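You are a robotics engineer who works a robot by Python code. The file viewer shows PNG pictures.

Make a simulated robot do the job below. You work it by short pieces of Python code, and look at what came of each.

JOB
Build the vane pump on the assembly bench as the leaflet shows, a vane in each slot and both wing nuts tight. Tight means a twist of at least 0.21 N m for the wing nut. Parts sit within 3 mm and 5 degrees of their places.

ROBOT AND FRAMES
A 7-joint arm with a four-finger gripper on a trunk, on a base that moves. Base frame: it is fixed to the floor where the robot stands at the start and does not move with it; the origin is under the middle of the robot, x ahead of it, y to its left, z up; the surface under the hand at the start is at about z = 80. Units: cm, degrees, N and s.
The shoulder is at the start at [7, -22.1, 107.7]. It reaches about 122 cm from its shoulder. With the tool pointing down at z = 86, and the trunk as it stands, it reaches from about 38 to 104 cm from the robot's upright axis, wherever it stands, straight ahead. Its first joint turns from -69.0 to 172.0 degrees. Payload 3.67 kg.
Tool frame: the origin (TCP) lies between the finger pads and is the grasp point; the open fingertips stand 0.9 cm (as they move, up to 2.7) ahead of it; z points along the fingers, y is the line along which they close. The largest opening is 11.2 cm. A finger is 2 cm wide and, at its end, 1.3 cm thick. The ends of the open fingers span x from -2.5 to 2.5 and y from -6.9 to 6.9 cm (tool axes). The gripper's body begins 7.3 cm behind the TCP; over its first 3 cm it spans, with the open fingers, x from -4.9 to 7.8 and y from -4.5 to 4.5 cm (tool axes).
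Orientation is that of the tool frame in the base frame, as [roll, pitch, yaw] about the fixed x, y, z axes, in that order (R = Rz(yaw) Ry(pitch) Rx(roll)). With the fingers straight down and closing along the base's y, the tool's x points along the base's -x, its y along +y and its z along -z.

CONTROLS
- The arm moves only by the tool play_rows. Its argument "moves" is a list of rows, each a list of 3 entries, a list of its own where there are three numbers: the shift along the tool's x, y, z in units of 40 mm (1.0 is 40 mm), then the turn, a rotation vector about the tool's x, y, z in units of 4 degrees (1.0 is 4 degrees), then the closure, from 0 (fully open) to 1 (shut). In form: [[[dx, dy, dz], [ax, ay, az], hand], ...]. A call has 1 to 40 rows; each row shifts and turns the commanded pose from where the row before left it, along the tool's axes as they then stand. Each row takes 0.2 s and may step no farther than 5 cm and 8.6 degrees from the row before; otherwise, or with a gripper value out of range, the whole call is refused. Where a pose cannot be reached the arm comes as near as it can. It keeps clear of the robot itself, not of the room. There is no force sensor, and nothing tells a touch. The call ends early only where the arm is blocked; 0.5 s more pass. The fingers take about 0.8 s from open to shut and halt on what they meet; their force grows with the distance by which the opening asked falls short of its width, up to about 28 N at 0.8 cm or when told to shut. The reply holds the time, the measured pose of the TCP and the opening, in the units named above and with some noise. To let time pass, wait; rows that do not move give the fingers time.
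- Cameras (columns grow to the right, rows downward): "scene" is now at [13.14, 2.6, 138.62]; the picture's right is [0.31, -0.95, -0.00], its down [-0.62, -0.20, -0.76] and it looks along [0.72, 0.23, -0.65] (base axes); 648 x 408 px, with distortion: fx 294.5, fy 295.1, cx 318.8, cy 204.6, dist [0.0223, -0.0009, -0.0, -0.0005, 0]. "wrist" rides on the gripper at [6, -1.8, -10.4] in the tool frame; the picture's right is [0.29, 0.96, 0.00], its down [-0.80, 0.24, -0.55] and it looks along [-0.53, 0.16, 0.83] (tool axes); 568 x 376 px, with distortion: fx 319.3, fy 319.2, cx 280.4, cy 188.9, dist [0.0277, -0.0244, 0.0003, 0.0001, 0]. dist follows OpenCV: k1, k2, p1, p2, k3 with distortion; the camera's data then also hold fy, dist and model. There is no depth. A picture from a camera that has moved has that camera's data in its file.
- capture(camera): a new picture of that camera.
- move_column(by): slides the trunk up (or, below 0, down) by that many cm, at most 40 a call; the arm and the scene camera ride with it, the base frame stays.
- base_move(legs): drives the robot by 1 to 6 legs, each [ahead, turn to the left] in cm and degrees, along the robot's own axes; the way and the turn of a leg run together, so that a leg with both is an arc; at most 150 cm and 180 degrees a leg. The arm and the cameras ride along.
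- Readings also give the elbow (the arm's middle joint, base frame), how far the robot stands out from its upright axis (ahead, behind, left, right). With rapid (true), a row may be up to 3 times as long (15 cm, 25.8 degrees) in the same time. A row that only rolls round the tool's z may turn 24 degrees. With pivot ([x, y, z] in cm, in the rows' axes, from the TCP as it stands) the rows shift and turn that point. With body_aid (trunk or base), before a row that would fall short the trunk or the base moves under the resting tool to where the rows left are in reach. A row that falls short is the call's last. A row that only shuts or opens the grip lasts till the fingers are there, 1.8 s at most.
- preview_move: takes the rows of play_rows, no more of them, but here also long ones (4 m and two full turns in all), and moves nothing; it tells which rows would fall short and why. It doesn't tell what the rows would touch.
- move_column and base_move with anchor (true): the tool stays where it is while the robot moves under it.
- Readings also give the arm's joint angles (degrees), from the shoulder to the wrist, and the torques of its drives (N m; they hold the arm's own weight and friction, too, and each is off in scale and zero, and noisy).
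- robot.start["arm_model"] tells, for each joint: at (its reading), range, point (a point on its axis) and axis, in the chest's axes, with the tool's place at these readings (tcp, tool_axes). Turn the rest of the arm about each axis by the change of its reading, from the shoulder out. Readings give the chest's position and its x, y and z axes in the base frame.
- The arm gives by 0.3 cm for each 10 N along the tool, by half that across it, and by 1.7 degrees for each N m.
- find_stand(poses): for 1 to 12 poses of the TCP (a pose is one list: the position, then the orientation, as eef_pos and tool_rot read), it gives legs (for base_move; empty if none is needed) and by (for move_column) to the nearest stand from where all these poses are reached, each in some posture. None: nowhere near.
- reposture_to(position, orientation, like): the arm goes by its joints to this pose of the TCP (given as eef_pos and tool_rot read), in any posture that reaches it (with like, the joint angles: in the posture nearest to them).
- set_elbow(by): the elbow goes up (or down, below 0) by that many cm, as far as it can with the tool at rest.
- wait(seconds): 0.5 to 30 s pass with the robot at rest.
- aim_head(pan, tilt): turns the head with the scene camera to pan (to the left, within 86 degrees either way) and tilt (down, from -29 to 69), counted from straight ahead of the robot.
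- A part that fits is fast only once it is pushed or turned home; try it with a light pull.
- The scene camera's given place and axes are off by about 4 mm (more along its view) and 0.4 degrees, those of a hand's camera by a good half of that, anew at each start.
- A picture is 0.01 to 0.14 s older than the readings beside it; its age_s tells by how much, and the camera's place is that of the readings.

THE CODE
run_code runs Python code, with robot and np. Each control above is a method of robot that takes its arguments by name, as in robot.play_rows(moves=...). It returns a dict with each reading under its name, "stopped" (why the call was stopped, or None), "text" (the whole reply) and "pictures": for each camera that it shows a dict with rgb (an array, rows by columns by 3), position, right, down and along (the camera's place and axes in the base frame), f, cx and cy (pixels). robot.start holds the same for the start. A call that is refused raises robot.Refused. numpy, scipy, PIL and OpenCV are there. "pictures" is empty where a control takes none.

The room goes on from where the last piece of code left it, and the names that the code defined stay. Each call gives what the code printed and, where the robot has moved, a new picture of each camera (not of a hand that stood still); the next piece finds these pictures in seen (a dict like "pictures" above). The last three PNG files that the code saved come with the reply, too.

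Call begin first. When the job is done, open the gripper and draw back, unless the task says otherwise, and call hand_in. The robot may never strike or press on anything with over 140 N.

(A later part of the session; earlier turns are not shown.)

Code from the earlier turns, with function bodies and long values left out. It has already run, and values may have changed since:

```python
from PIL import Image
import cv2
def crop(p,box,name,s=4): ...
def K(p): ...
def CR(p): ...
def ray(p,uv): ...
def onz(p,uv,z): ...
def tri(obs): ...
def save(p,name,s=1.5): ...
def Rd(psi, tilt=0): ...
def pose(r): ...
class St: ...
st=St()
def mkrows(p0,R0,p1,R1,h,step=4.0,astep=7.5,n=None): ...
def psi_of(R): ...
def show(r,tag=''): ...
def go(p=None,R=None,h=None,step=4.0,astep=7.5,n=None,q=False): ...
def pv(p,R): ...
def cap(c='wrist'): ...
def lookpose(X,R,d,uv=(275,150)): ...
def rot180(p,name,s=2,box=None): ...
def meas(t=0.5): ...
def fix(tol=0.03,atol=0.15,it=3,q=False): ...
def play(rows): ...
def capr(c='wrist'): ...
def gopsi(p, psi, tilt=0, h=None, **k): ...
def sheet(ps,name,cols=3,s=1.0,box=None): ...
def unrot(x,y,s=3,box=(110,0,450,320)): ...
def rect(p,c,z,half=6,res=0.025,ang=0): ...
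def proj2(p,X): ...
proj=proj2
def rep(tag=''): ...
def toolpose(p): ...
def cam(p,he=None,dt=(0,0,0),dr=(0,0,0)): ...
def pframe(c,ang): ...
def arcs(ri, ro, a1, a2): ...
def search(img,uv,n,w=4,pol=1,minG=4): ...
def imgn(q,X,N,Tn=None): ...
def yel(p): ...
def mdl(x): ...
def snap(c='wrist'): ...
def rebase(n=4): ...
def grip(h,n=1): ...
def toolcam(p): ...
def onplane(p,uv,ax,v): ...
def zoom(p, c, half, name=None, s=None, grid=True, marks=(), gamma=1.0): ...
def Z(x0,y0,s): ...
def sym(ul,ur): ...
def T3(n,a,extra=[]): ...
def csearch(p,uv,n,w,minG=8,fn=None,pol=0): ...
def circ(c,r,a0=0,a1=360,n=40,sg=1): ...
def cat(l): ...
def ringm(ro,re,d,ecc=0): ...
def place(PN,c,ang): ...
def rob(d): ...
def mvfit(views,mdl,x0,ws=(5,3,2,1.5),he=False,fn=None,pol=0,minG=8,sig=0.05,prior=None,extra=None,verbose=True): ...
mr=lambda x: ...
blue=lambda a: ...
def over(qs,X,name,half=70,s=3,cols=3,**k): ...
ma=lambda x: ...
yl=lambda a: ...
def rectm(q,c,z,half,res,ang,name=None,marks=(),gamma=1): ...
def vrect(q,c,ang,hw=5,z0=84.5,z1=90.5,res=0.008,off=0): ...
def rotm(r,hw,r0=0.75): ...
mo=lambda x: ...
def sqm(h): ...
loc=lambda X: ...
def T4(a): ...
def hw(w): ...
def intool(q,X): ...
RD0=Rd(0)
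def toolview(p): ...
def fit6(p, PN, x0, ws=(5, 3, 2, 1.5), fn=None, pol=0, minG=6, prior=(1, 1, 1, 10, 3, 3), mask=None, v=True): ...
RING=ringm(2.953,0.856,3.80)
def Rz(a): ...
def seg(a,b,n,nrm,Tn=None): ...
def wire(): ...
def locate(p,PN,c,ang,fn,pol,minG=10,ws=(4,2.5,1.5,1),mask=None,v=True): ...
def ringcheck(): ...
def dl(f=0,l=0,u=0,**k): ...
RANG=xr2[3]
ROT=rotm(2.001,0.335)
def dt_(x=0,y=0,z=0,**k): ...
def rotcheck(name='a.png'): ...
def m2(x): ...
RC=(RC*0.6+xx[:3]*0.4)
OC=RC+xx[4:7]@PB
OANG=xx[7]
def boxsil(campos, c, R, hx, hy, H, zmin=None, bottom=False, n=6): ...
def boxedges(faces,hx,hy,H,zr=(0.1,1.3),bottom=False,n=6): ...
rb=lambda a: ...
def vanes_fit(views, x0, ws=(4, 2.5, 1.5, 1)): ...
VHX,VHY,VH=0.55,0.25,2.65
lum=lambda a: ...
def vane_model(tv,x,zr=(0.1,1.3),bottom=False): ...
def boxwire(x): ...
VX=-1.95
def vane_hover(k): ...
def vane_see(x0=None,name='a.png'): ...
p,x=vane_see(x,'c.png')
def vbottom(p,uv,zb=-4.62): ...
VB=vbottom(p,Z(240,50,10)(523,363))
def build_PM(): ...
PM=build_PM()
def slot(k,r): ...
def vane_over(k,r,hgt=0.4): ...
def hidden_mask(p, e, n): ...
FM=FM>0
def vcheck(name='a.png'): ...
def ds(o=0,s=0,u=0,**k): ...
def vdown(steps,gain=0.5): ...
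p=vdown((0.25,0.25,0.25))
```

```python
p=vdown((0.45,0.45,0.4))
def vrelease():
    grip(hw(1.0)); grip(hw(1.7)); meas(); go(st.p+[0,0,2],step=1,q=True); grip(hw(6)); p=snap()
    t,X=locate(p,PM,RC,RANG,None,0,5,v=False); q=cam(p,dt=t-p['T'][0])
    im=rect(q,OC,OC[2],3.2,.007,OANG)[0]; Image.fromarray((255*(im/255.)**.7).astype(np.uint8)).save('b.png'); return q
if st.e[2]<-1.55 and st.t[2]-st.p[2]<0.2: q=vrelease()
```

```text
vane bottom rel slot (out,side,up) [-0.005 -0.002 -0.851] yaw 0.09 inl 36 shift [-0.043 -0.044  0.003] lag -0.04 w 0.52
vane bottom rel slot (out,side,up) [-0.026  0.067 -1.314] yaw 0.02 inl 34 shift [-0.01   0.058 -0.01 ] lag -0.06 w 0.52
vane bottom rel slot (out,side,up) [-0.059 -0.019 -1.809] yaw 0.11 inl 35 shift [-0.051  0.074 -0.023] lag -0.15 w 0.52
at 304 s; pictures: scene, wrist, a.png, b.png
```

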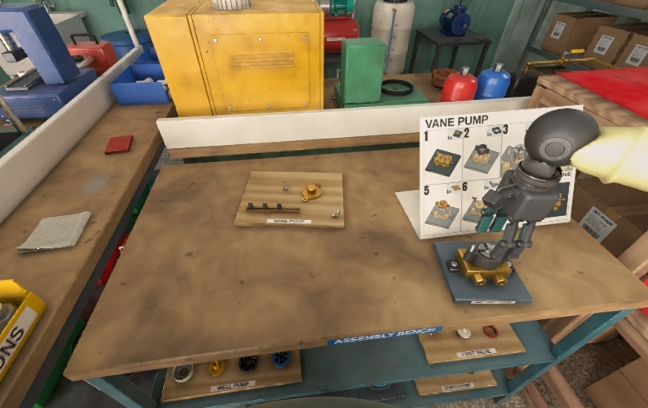

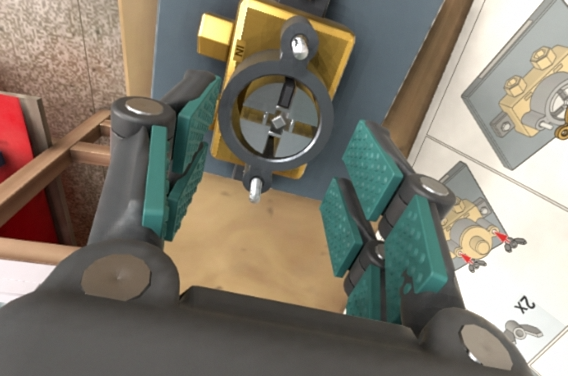

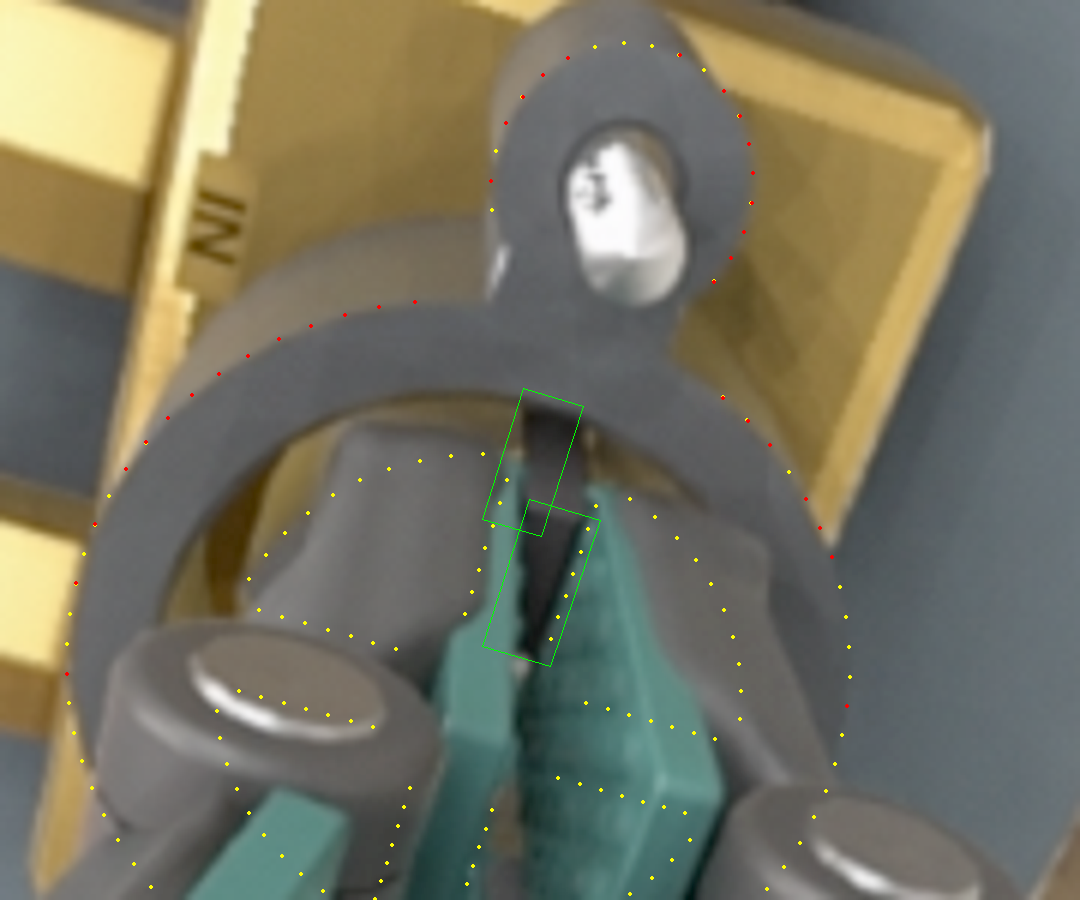

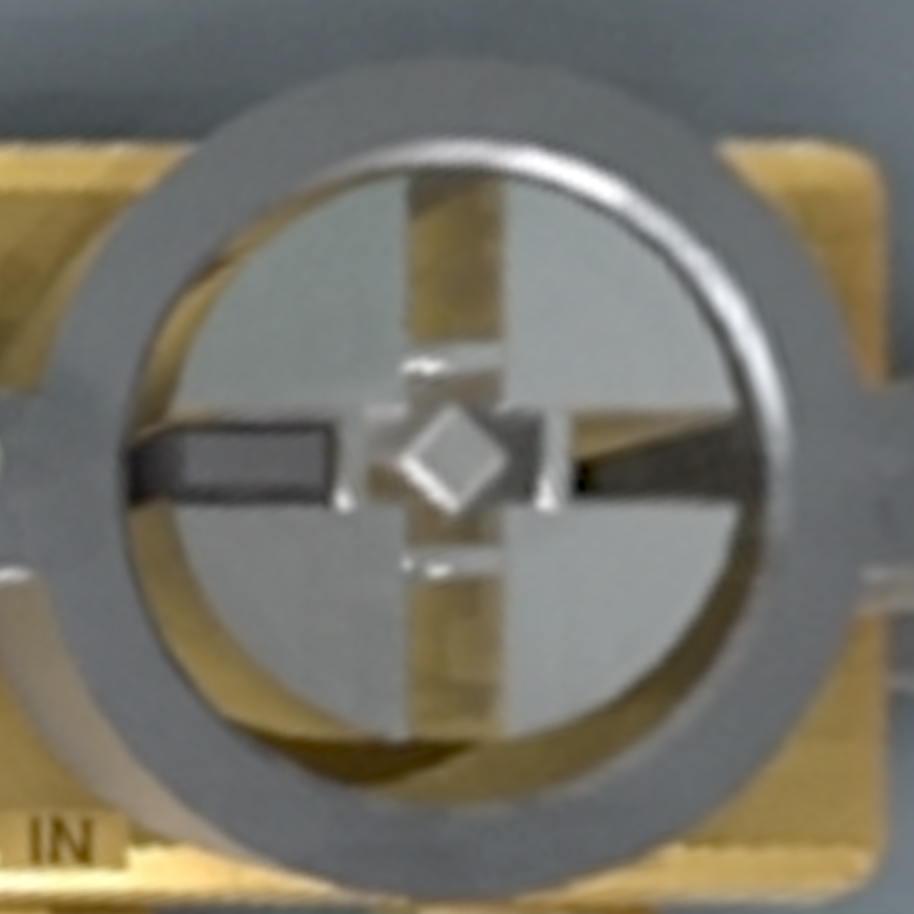

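```python
def vane_fetch(k):
    go([*st.p[:2],97],q=True)
    p,x=vane_hover(k)
    for i in range(2):
        ex,ey=x[0]-VX,x[1]+0.02
        if abs(ex)<0.1 and abs(ey)<0.07: break
        dt_(ex*0.8*(abs(ex)>0.06),ey*0.9,0); p,x=vane_see()
    return p,x
def vane_take(x):
    for w in (1.1,0.7,0): w=grip(hw(w))
    go(st.p+[0,0,1.5],step=.5,q=True); go(st.p+[0,0,3],step=1.5,q=True)
    return vane_see(np.r_[x[0],-0.02,x[2],0,0,0],'c.png')
p,x=vane_fetch(1); xg=x.copy()
if abs(x[0]-VX)<0.2 and abs(x[1])<0.15: p,x=vane_take(x)
```

```text
fit [-1.896  0.079 -1.9   -0.853  0.122  0.052] sd [0.016 0.01  0.03  0.851 0.293 0.299] inl 10 / 22
T [72.514 49.602 85.704] cmd [72.653 49.498 85.8  ] w 1.7
zoom a.png x0,y0,s= 240 50 10
fit [-1.924 -0.058 -1.851 -0.519  0.088  0.037] sd [0.017 0.009 0.03  0.821 0.298 0.3  ] inl 9 / 22
T [72.697 49.57  85.653] cmd [72.737 49.526 85.8  ] w 1.7
zoom a.png x0,y0,s= 240 50 10
fit [-1.908 -0.047 -1.85  -0.503 -0.038 -0.017] sd [0.019 0.009 0.03  0.795 0.287 0.298] inl 13 / 22
T [72.512 49.514 90.24 ] cmd [72.737 49.526 90.3  ] w 0.54
zoom c.png x0,y0,s= 240 50 10
at 317 s; pictures: scene, wrist, a.png, c.png
```

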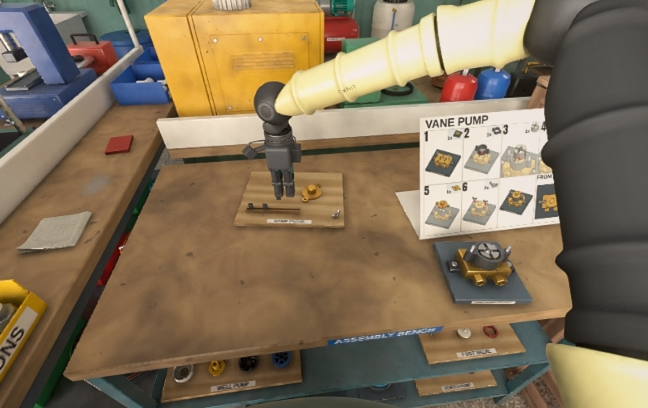

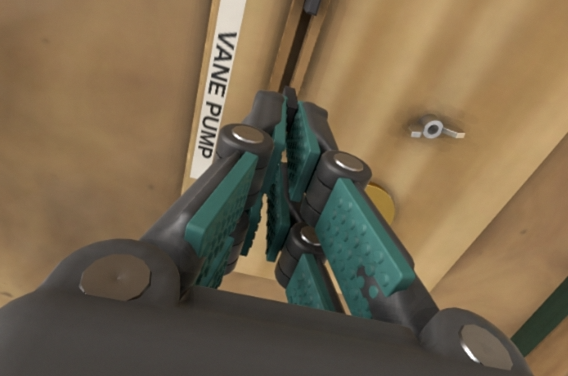

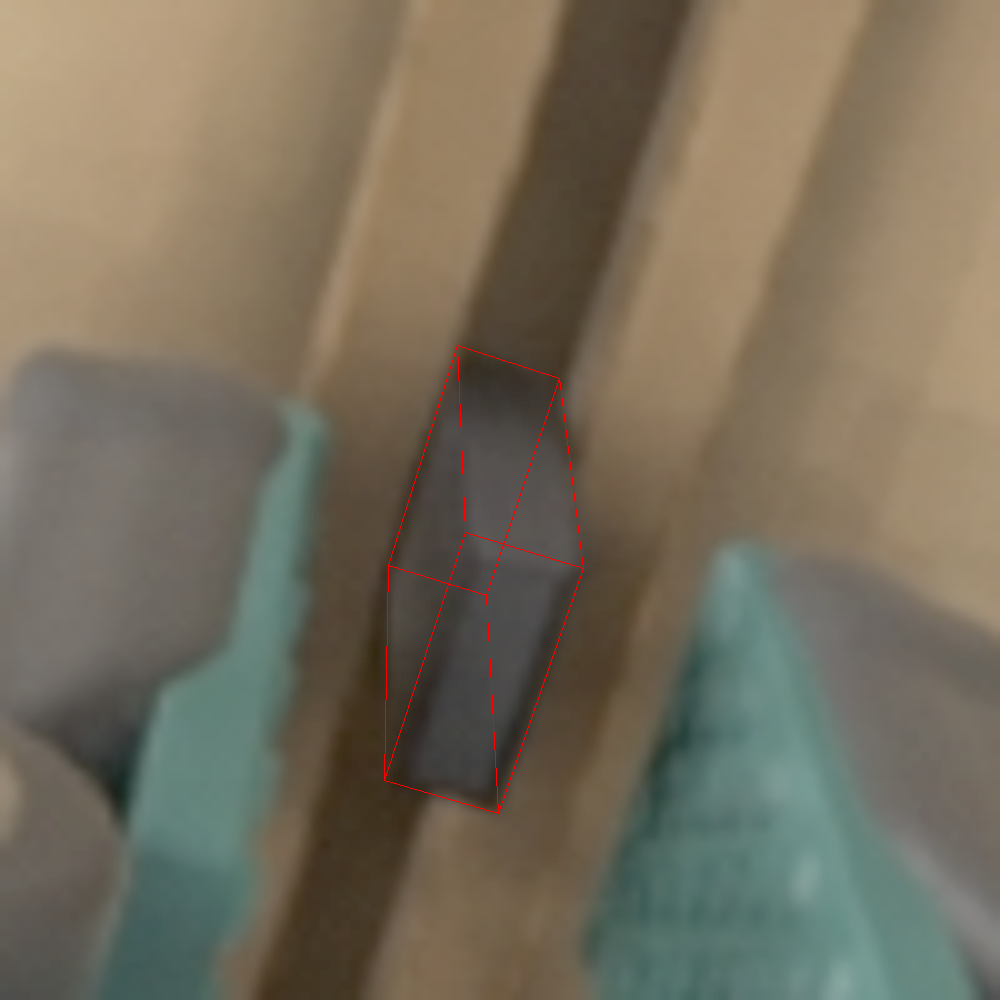

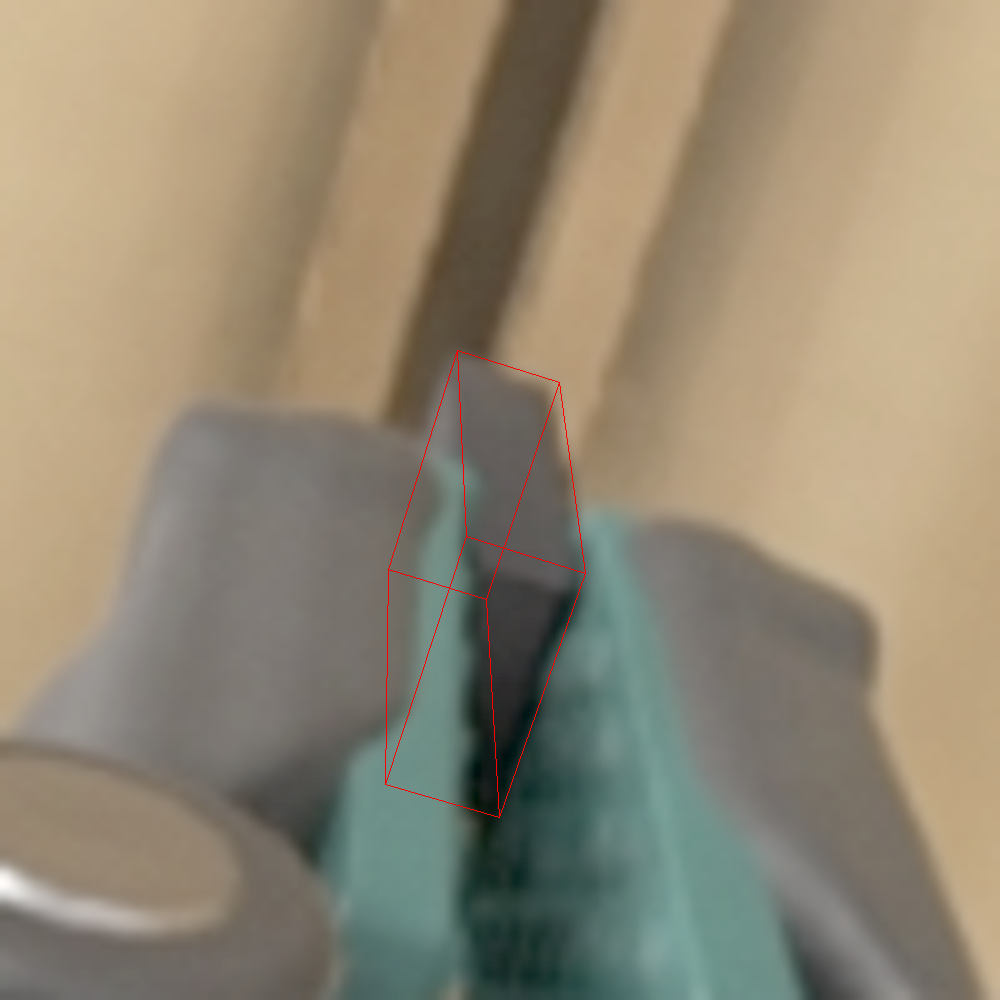

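```python
VB=vbottom(p,Z(240,50,10)(500,368),-4.53); print(VB)
p=vane_over(3,1.48)
```

```text
[-1.88  -0.076 -4.53 ]
vane bottom rel slot (out,side,up) [-0.11  -0.014  0.335] yaw 0.44 inl 51 shift [ 0.034  0.033 -0.041] lag -0.07 w 0.54
at 328 s; pictures: scene, wrist, a.png
```

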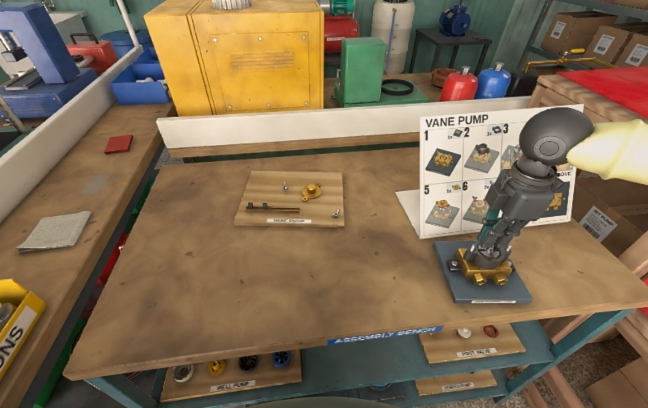

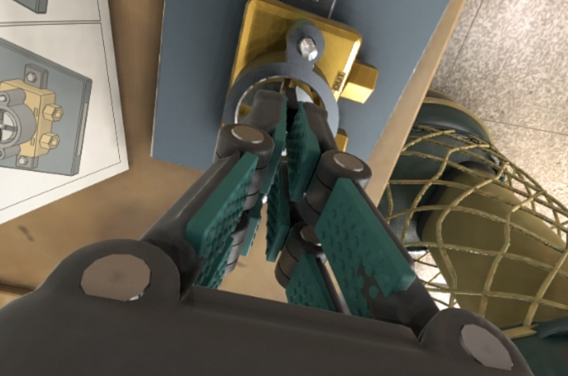

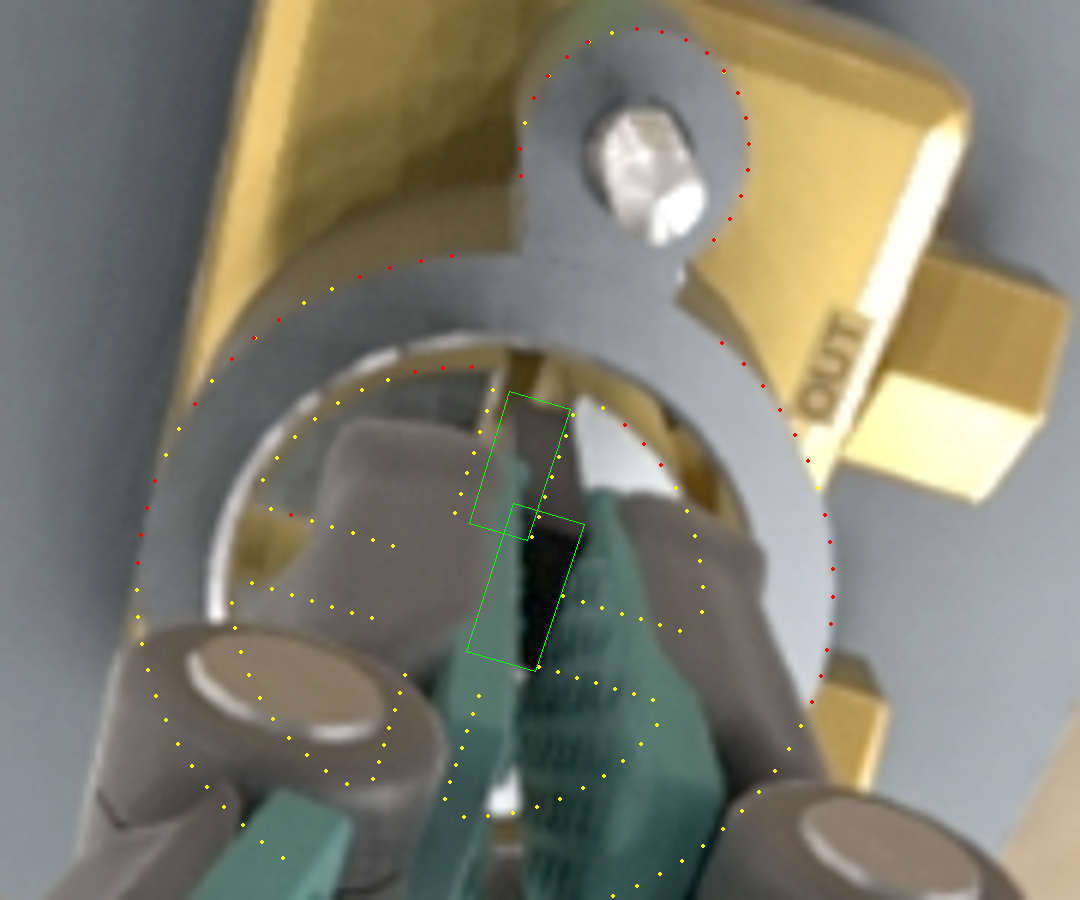

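```python
def valign(h=0.18):
    for i in range(5):
        e=st.e
        if abs(e[0])<0.06 and abs(e[1])<0.05 and e[2]<h+0.1: return True
        ds(-0.75*e[0]*(abs(e[0])>.03),-0.75*e[1]*(abs(e[1])>.03),min(0,h-e[2])); p=vcheck()
    return abs(st.e[0])<0.08 and abs(st.e[1])<0.06
def vinsert():
    goal=VB[2]+2.7; goal=goal+0.17   # bottom depth with fingertips just clear
    vdown((0.25,0.25))
    while st.t[2]-st.p[2]<0.25 and st.e[2]>goal+0.08:
        vdown((min(0.42,st.e[2]-goal),))
    if st.t[2]-st.p[2]<0.25: return vrelease()
if valign(): q=vinsert()
```

```text
vane bottom rel slot (out,side,up) [ 0.088 -0.044  0.179] yaw 0.44 inl 45 shift [-0.069 -0.027 -0.117] lag -0.07 w 0.54
vane bottom rel slot (out,side,up) [ 0.032 -0.009  0.188] yaw 0.40 inl 44 shift [ 0.02   0.042 -0.017] lag -0.06 w 0.54
vane bottom rel slot (out,side,up) [-0.015  0.058  0.005] yaw 0.45 inl 45 shift [ 0.017  0.079 -0.004] lag 0.01 w 0.54
vane bottom rel slot (out,side,up) [ 0.002  0.004 -0.248] yaw 0.45 inl 43 shift [-0.111 -0.008 -0.012] lag 0.01 w 0.54
vane bottom rel slot (out,side,up) [-0.017 -0.011 -0.7  ] yaw 0.50 inl 48 shift [ 0.015 -0.061  0.018] lag -0.03 w 0.54
vane bottom rel slot (out,side,up) [ 0.002 -0.044 -1.152] yaw 0.44 inl 46 shift [ 0.011 -0.021  0.015] lag -0.06 w 0.54
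vane bottom rel slot (out,side,up) [-0.075 -0.013 -1.544] yaw 0.45 inl 46 shift [ 0.03  -0.006  0.031] lag -0.03 w 0.54
vane bottom rel slot (out,side,up) [-0.052  0.024 -1.625] yaw 0.48 inl 44 shift [-0.071  0.033  0.025] lag 0.01 w 0.54
at 342 s; pictures: scene, wrist, a.png, b.png
```

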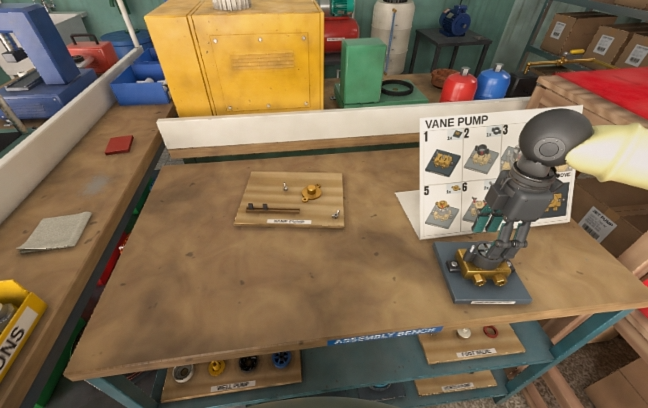

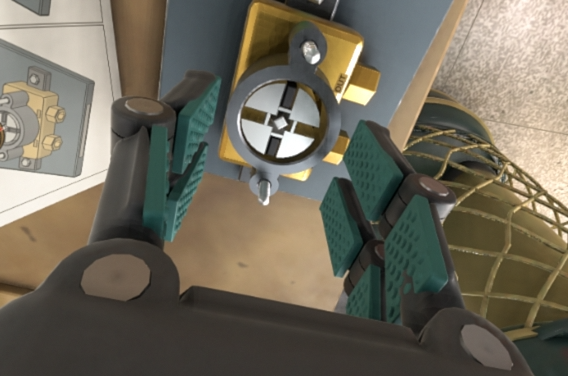

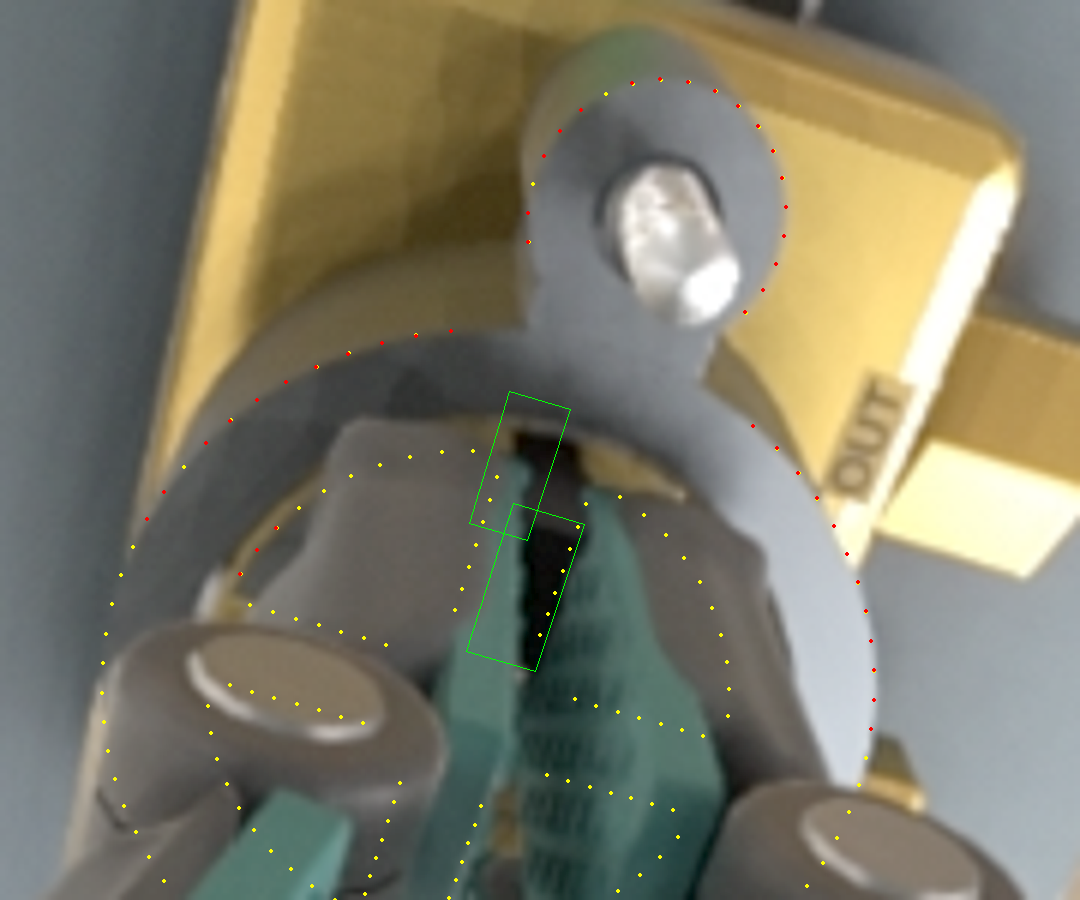

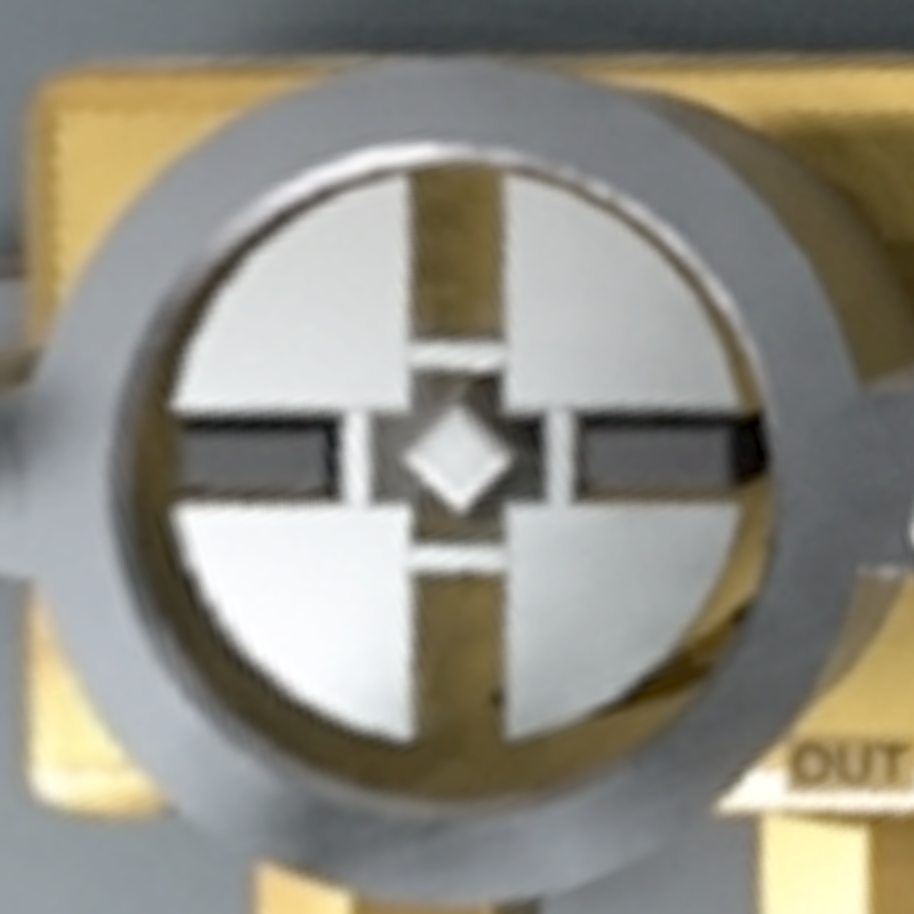

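```python
p,x=vane_fetch(2); xg=x.copy()
if abs(x[0]-VX)<0.2 and abs(x[1])<0.15: p,x=vane_take(x)
```

```text
fit [-1.942  0.03  -1.901 -0.536  0.131  0.049] sd [0.016 0.008 0.03  0.781 0.294 0.299] inl 13 / 22
T [71.286 53.351 85.704] cmd [71.388 53.312 85.8  ] w 1.71
zoom a.png x0,y0,s= 240 50 10
fit [-2.015 -0.039 -1.899 -0.948  0.118  0.06 ] sd [0.016 0.009 0.03  0.775 0.293 0.299] inl 13 / 22
T [71.339 53.336 90.375] cmd [71.388 53.312 90.3  ] w 0.52
zoom c.png x0,y0,s= 240 50 10
at 357 s; pictures: scene, wrist, a.png, c.png
```

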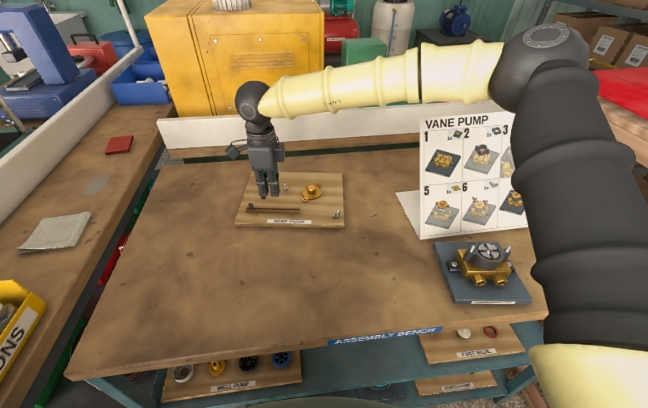

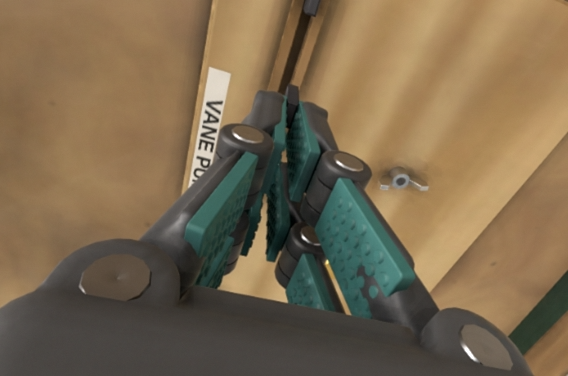

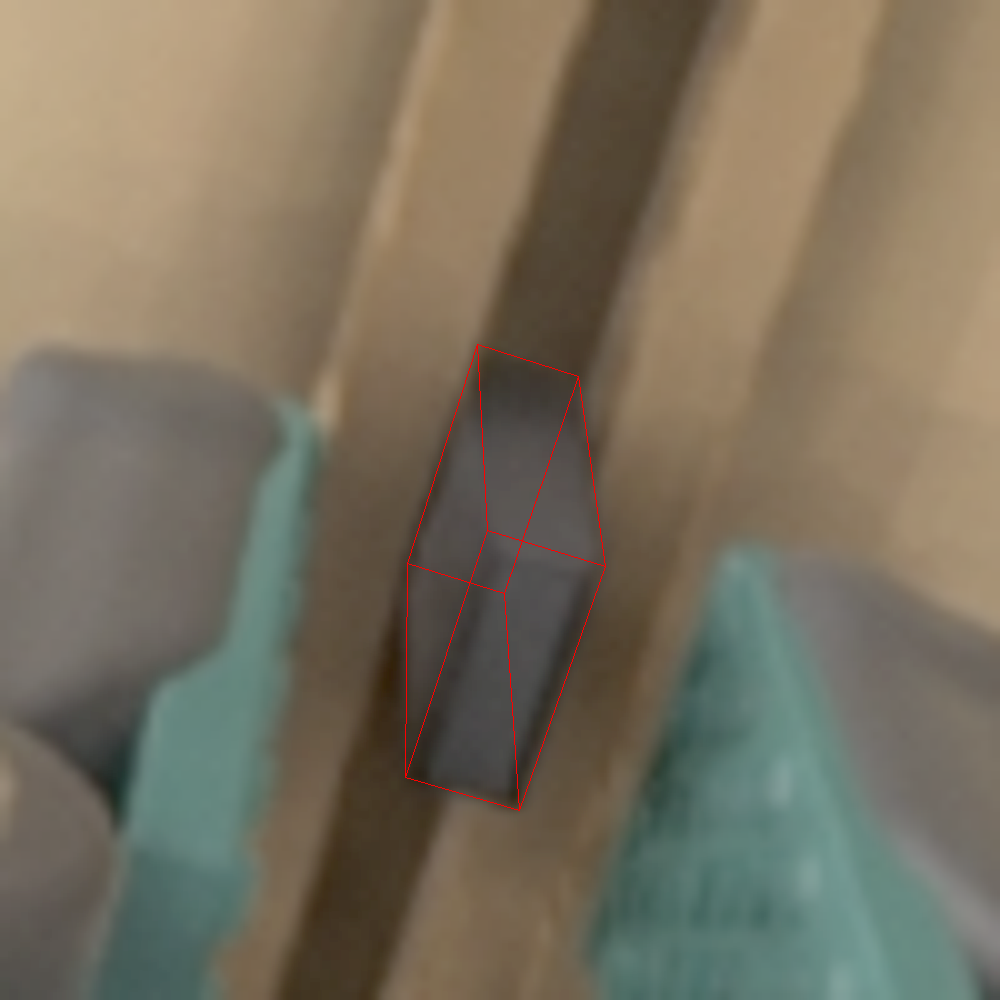

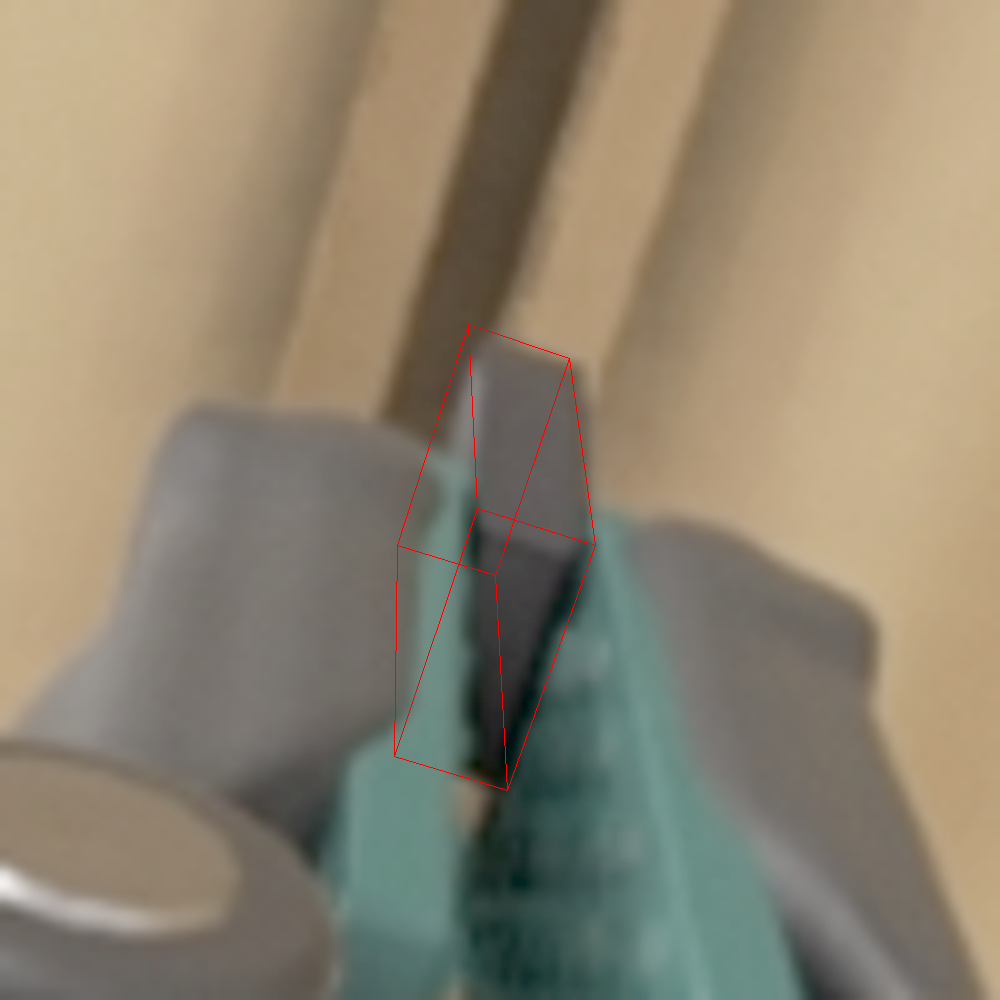

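```python
VB=vbottom(p,Z(240,50,10)(528,349),-4.57); print(VB)
p=vane_over(0,1.46); print(valign())
```

```text
[-1.991  0.027 -4.57 ]
vane bottom rel slot (out,side,up) [-0.121  0.029  0.288] yaw 0.28 inl 59 shift [0.05  0.025 0.032] lag -0.11 w 0.52
vane bottom rel slot (out,side,up) [ 0.067 -0.069  0.212] yaw 0.32 inl 48 shift [-0.074 -0.022 -0.002] lag -0.08 w 0.52
vane bottom rel slot (out,side,up) [-0.013  0.071  0.177] yaw 0.30 inl 48 shift [0.025 0.029 0.017] lag -0.08 w 0.52
vane bottom rel slot (out,side,up) [-0.015  0.068  0.176] yaw 0.30 inl 49 shift [0.024 0.03  0.015] lag -0.08 w 0.52
vane bottom rel slot (out,side,up) [ 0.022 -0.028  0.175] yaw 0.33 inl 54 shift [ 0.035  0.024 -0.055] lag -0.08 w 0.52
True
at 368 s; pictures: scene, wrist, a.png
```

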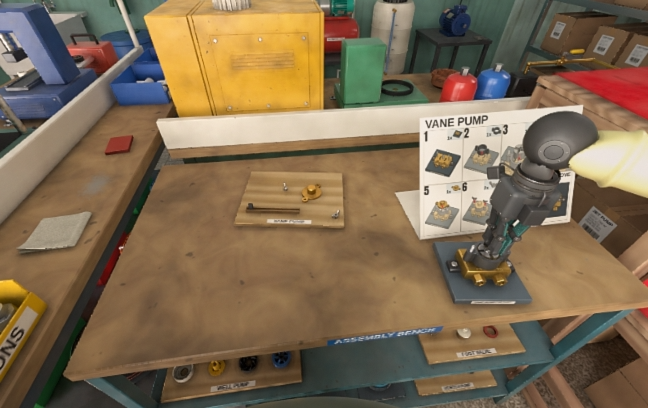

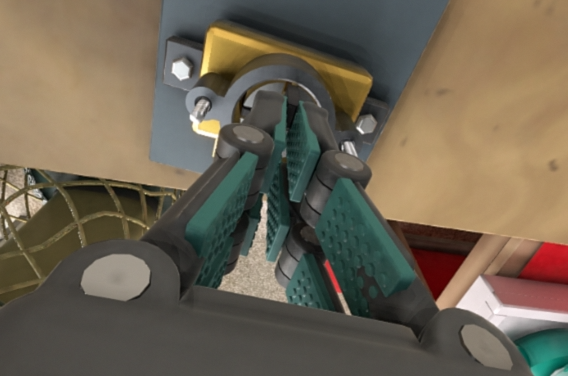

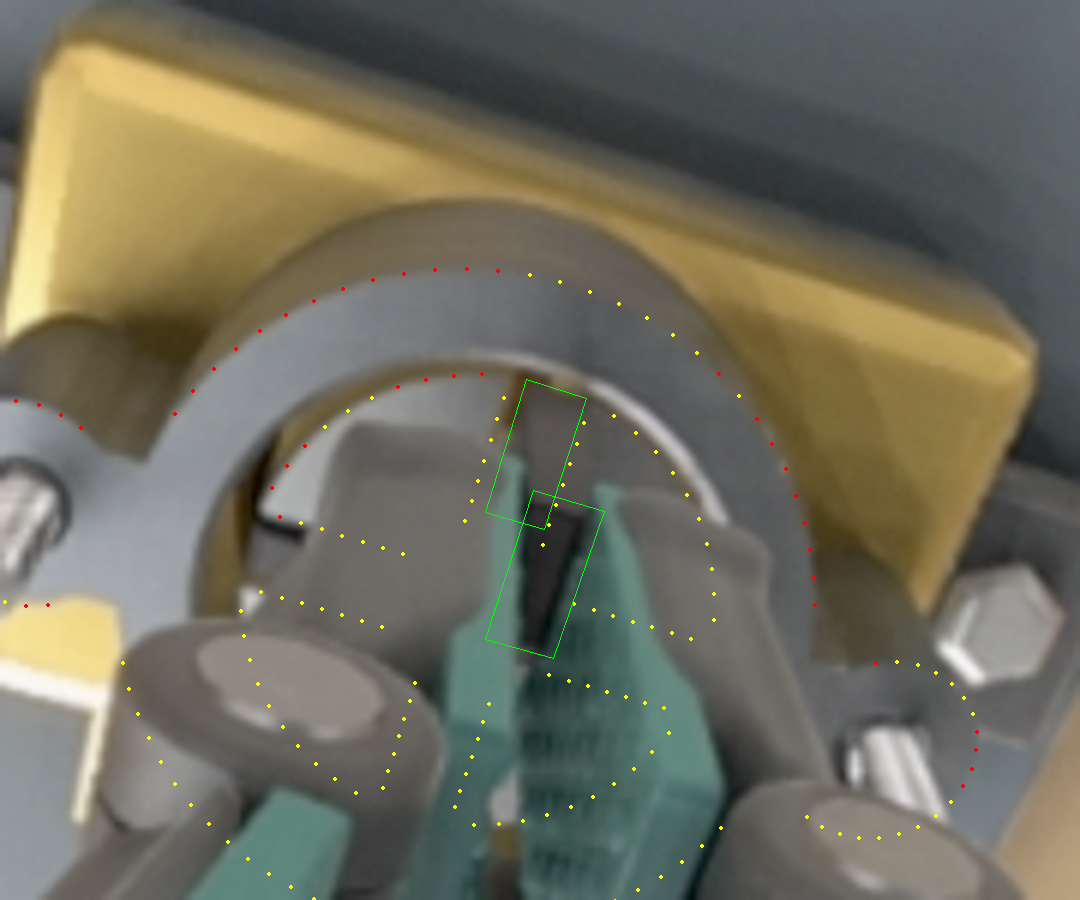

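```python
def vrelease():
    grip(hw(1.0)); grip(hw(1.6)); meas(); go(st.p+[0,0,3],step=1,q=True); grip(hw(7)); p=snap()
    t,X=locate(p,PM,RC,RANG,None,0,5,v=False); q=cam(p,dt=t-p['T'][0])
    im=rect(q,OC,OC[2],3.2,.007,OANG)[0]; Image.fromarray((255*(im/255.)**.7).astype(np.uint8)).save('b.png'); return q
q=vinsert()
```

```text
vane bottom rel slot (out,side,up) [ 0.047 -0.074  0.   ] yaw 0.27 inl 49 shift [ 0.005 -0.027 -0.023] lag -0.01 w 0.52
vane bottom rel slot (out,side,up) [-0.033  0.013 -0.317] yaw 0.32 inl 47 shift [ 0.026 -0.02   0.083] lag -0.07 w 0.52
vane bottom rel slot (out,side,up) [ 0.06   0.033 -0.685] yaw 0.31 inl 51 shift [-0.059  0.019 -0.069] lag -0.02 w 0.52
vane bottom rel slot (out,side,up) [ 0.042  0.016 -1.129] yaw 0.28 inl 53 shift [ 0.01   0.066 -0.052] lag -0.05 w 0.52
vane bottom rel slot (out,side,up) [-0.032 -0.001 -1.569] yaw 0.28 inl 49 shift [ 0.019 -0.062 -0.049] lag -0.07 w 0.52
vane bottom rel slot (out,side,up) [ 0.006 -0.008 -1.645] yaw 0.31 inl 50 shift [0.085 0.103 0.03 ] lag -0.01 w 0.52
at 380 s; pictures: scene, wrist, a.png, b.png
```

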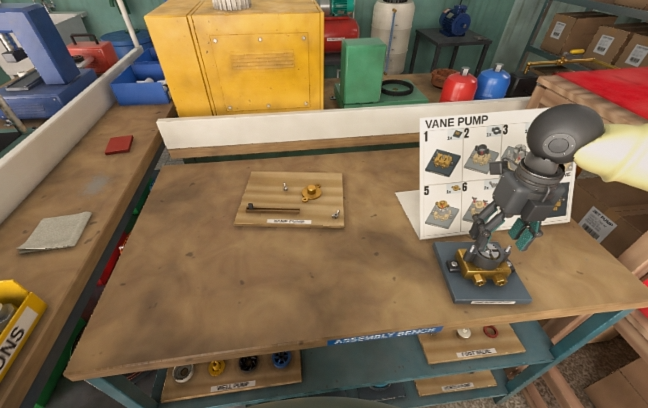

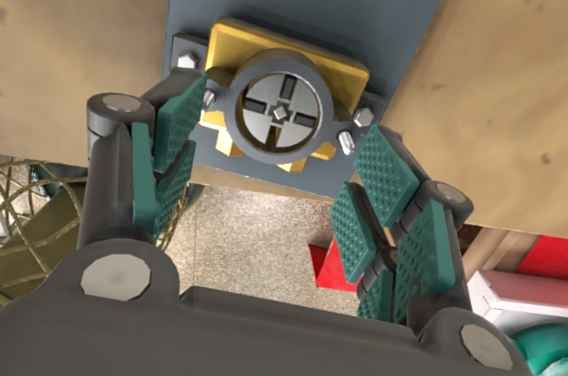

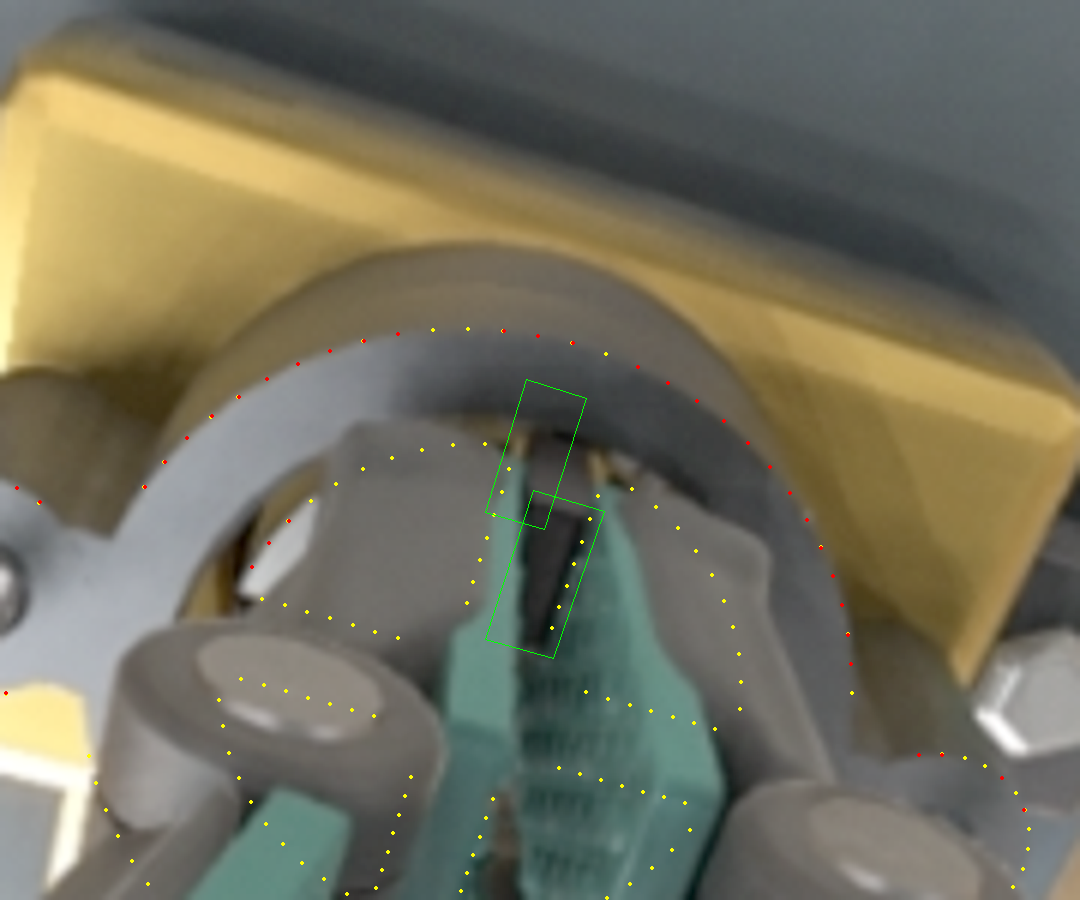

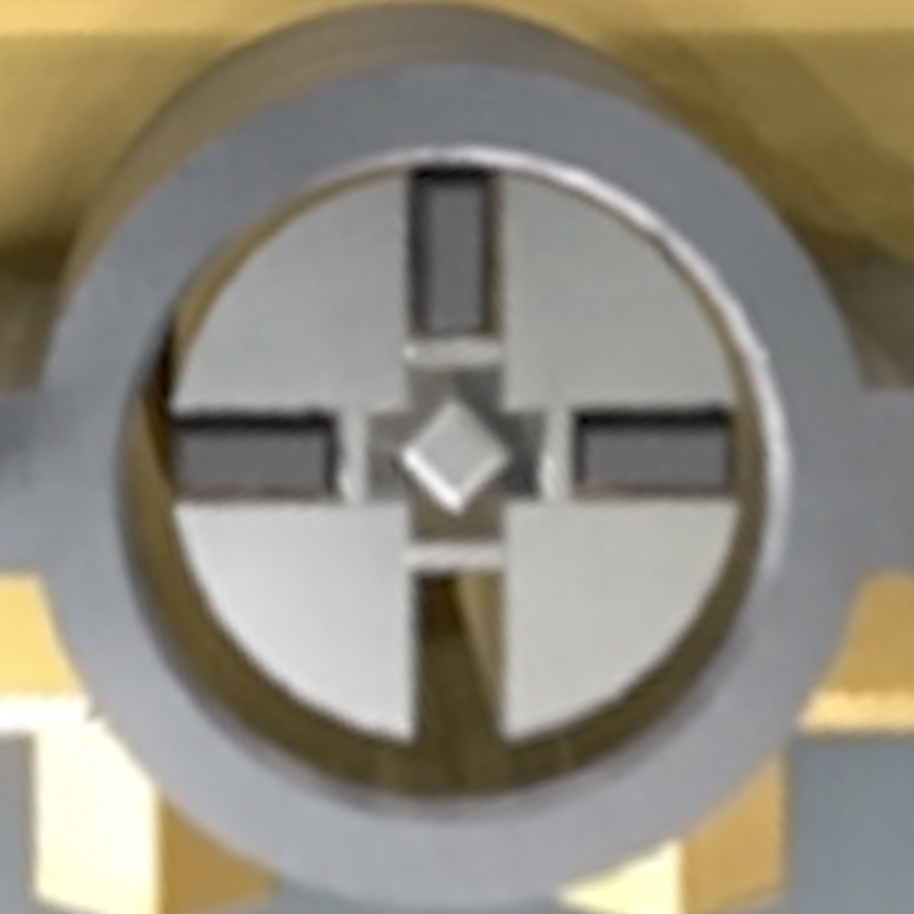

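```python
p,x=vane_fetch(3); xg=x.copy()
if abs(x[0]-VX)<0.2 and abs(x[1])<0.15: p,x=vane_take(x)
```

```text
fit [-1.976  0.09  -1.941 -0.546  0.085  0.04 ] sd [0.015 0.009 0.03  0.813 0.296 0.299] inl 10 / 22
T [70.112 57.05  85.743] cmd [70.123 57.138 85.8  ] w 1.7
zoom a.png x0,y0,s= 240 50 10
fit [-1.981 -0.025 -1.927 -0.302  0.064  0.03 ] sd [0.015 0.009 0.03  0.812 0.298 0.3  ] inl 10 / 22
T [70.136 57.058 85.727] cmd [70.217 57.169 85.8  ] w 1.7
zoom a.png x0,y0,s= 240 50 10
fit [-1.922 -0.031 -1.923 -1.079  0.11   0.045] sd [0.018 0.009 0.03  0.803 0.293 0.299] inl 14 / 22
T [70.173 57.217 90.223] cmd [70.217 57.169 90.3  ] w 0.52
zoom c.png x0,y0,s= 240 50 10
at 393 s; pictures: scene, wrist, a.png, c.png
```

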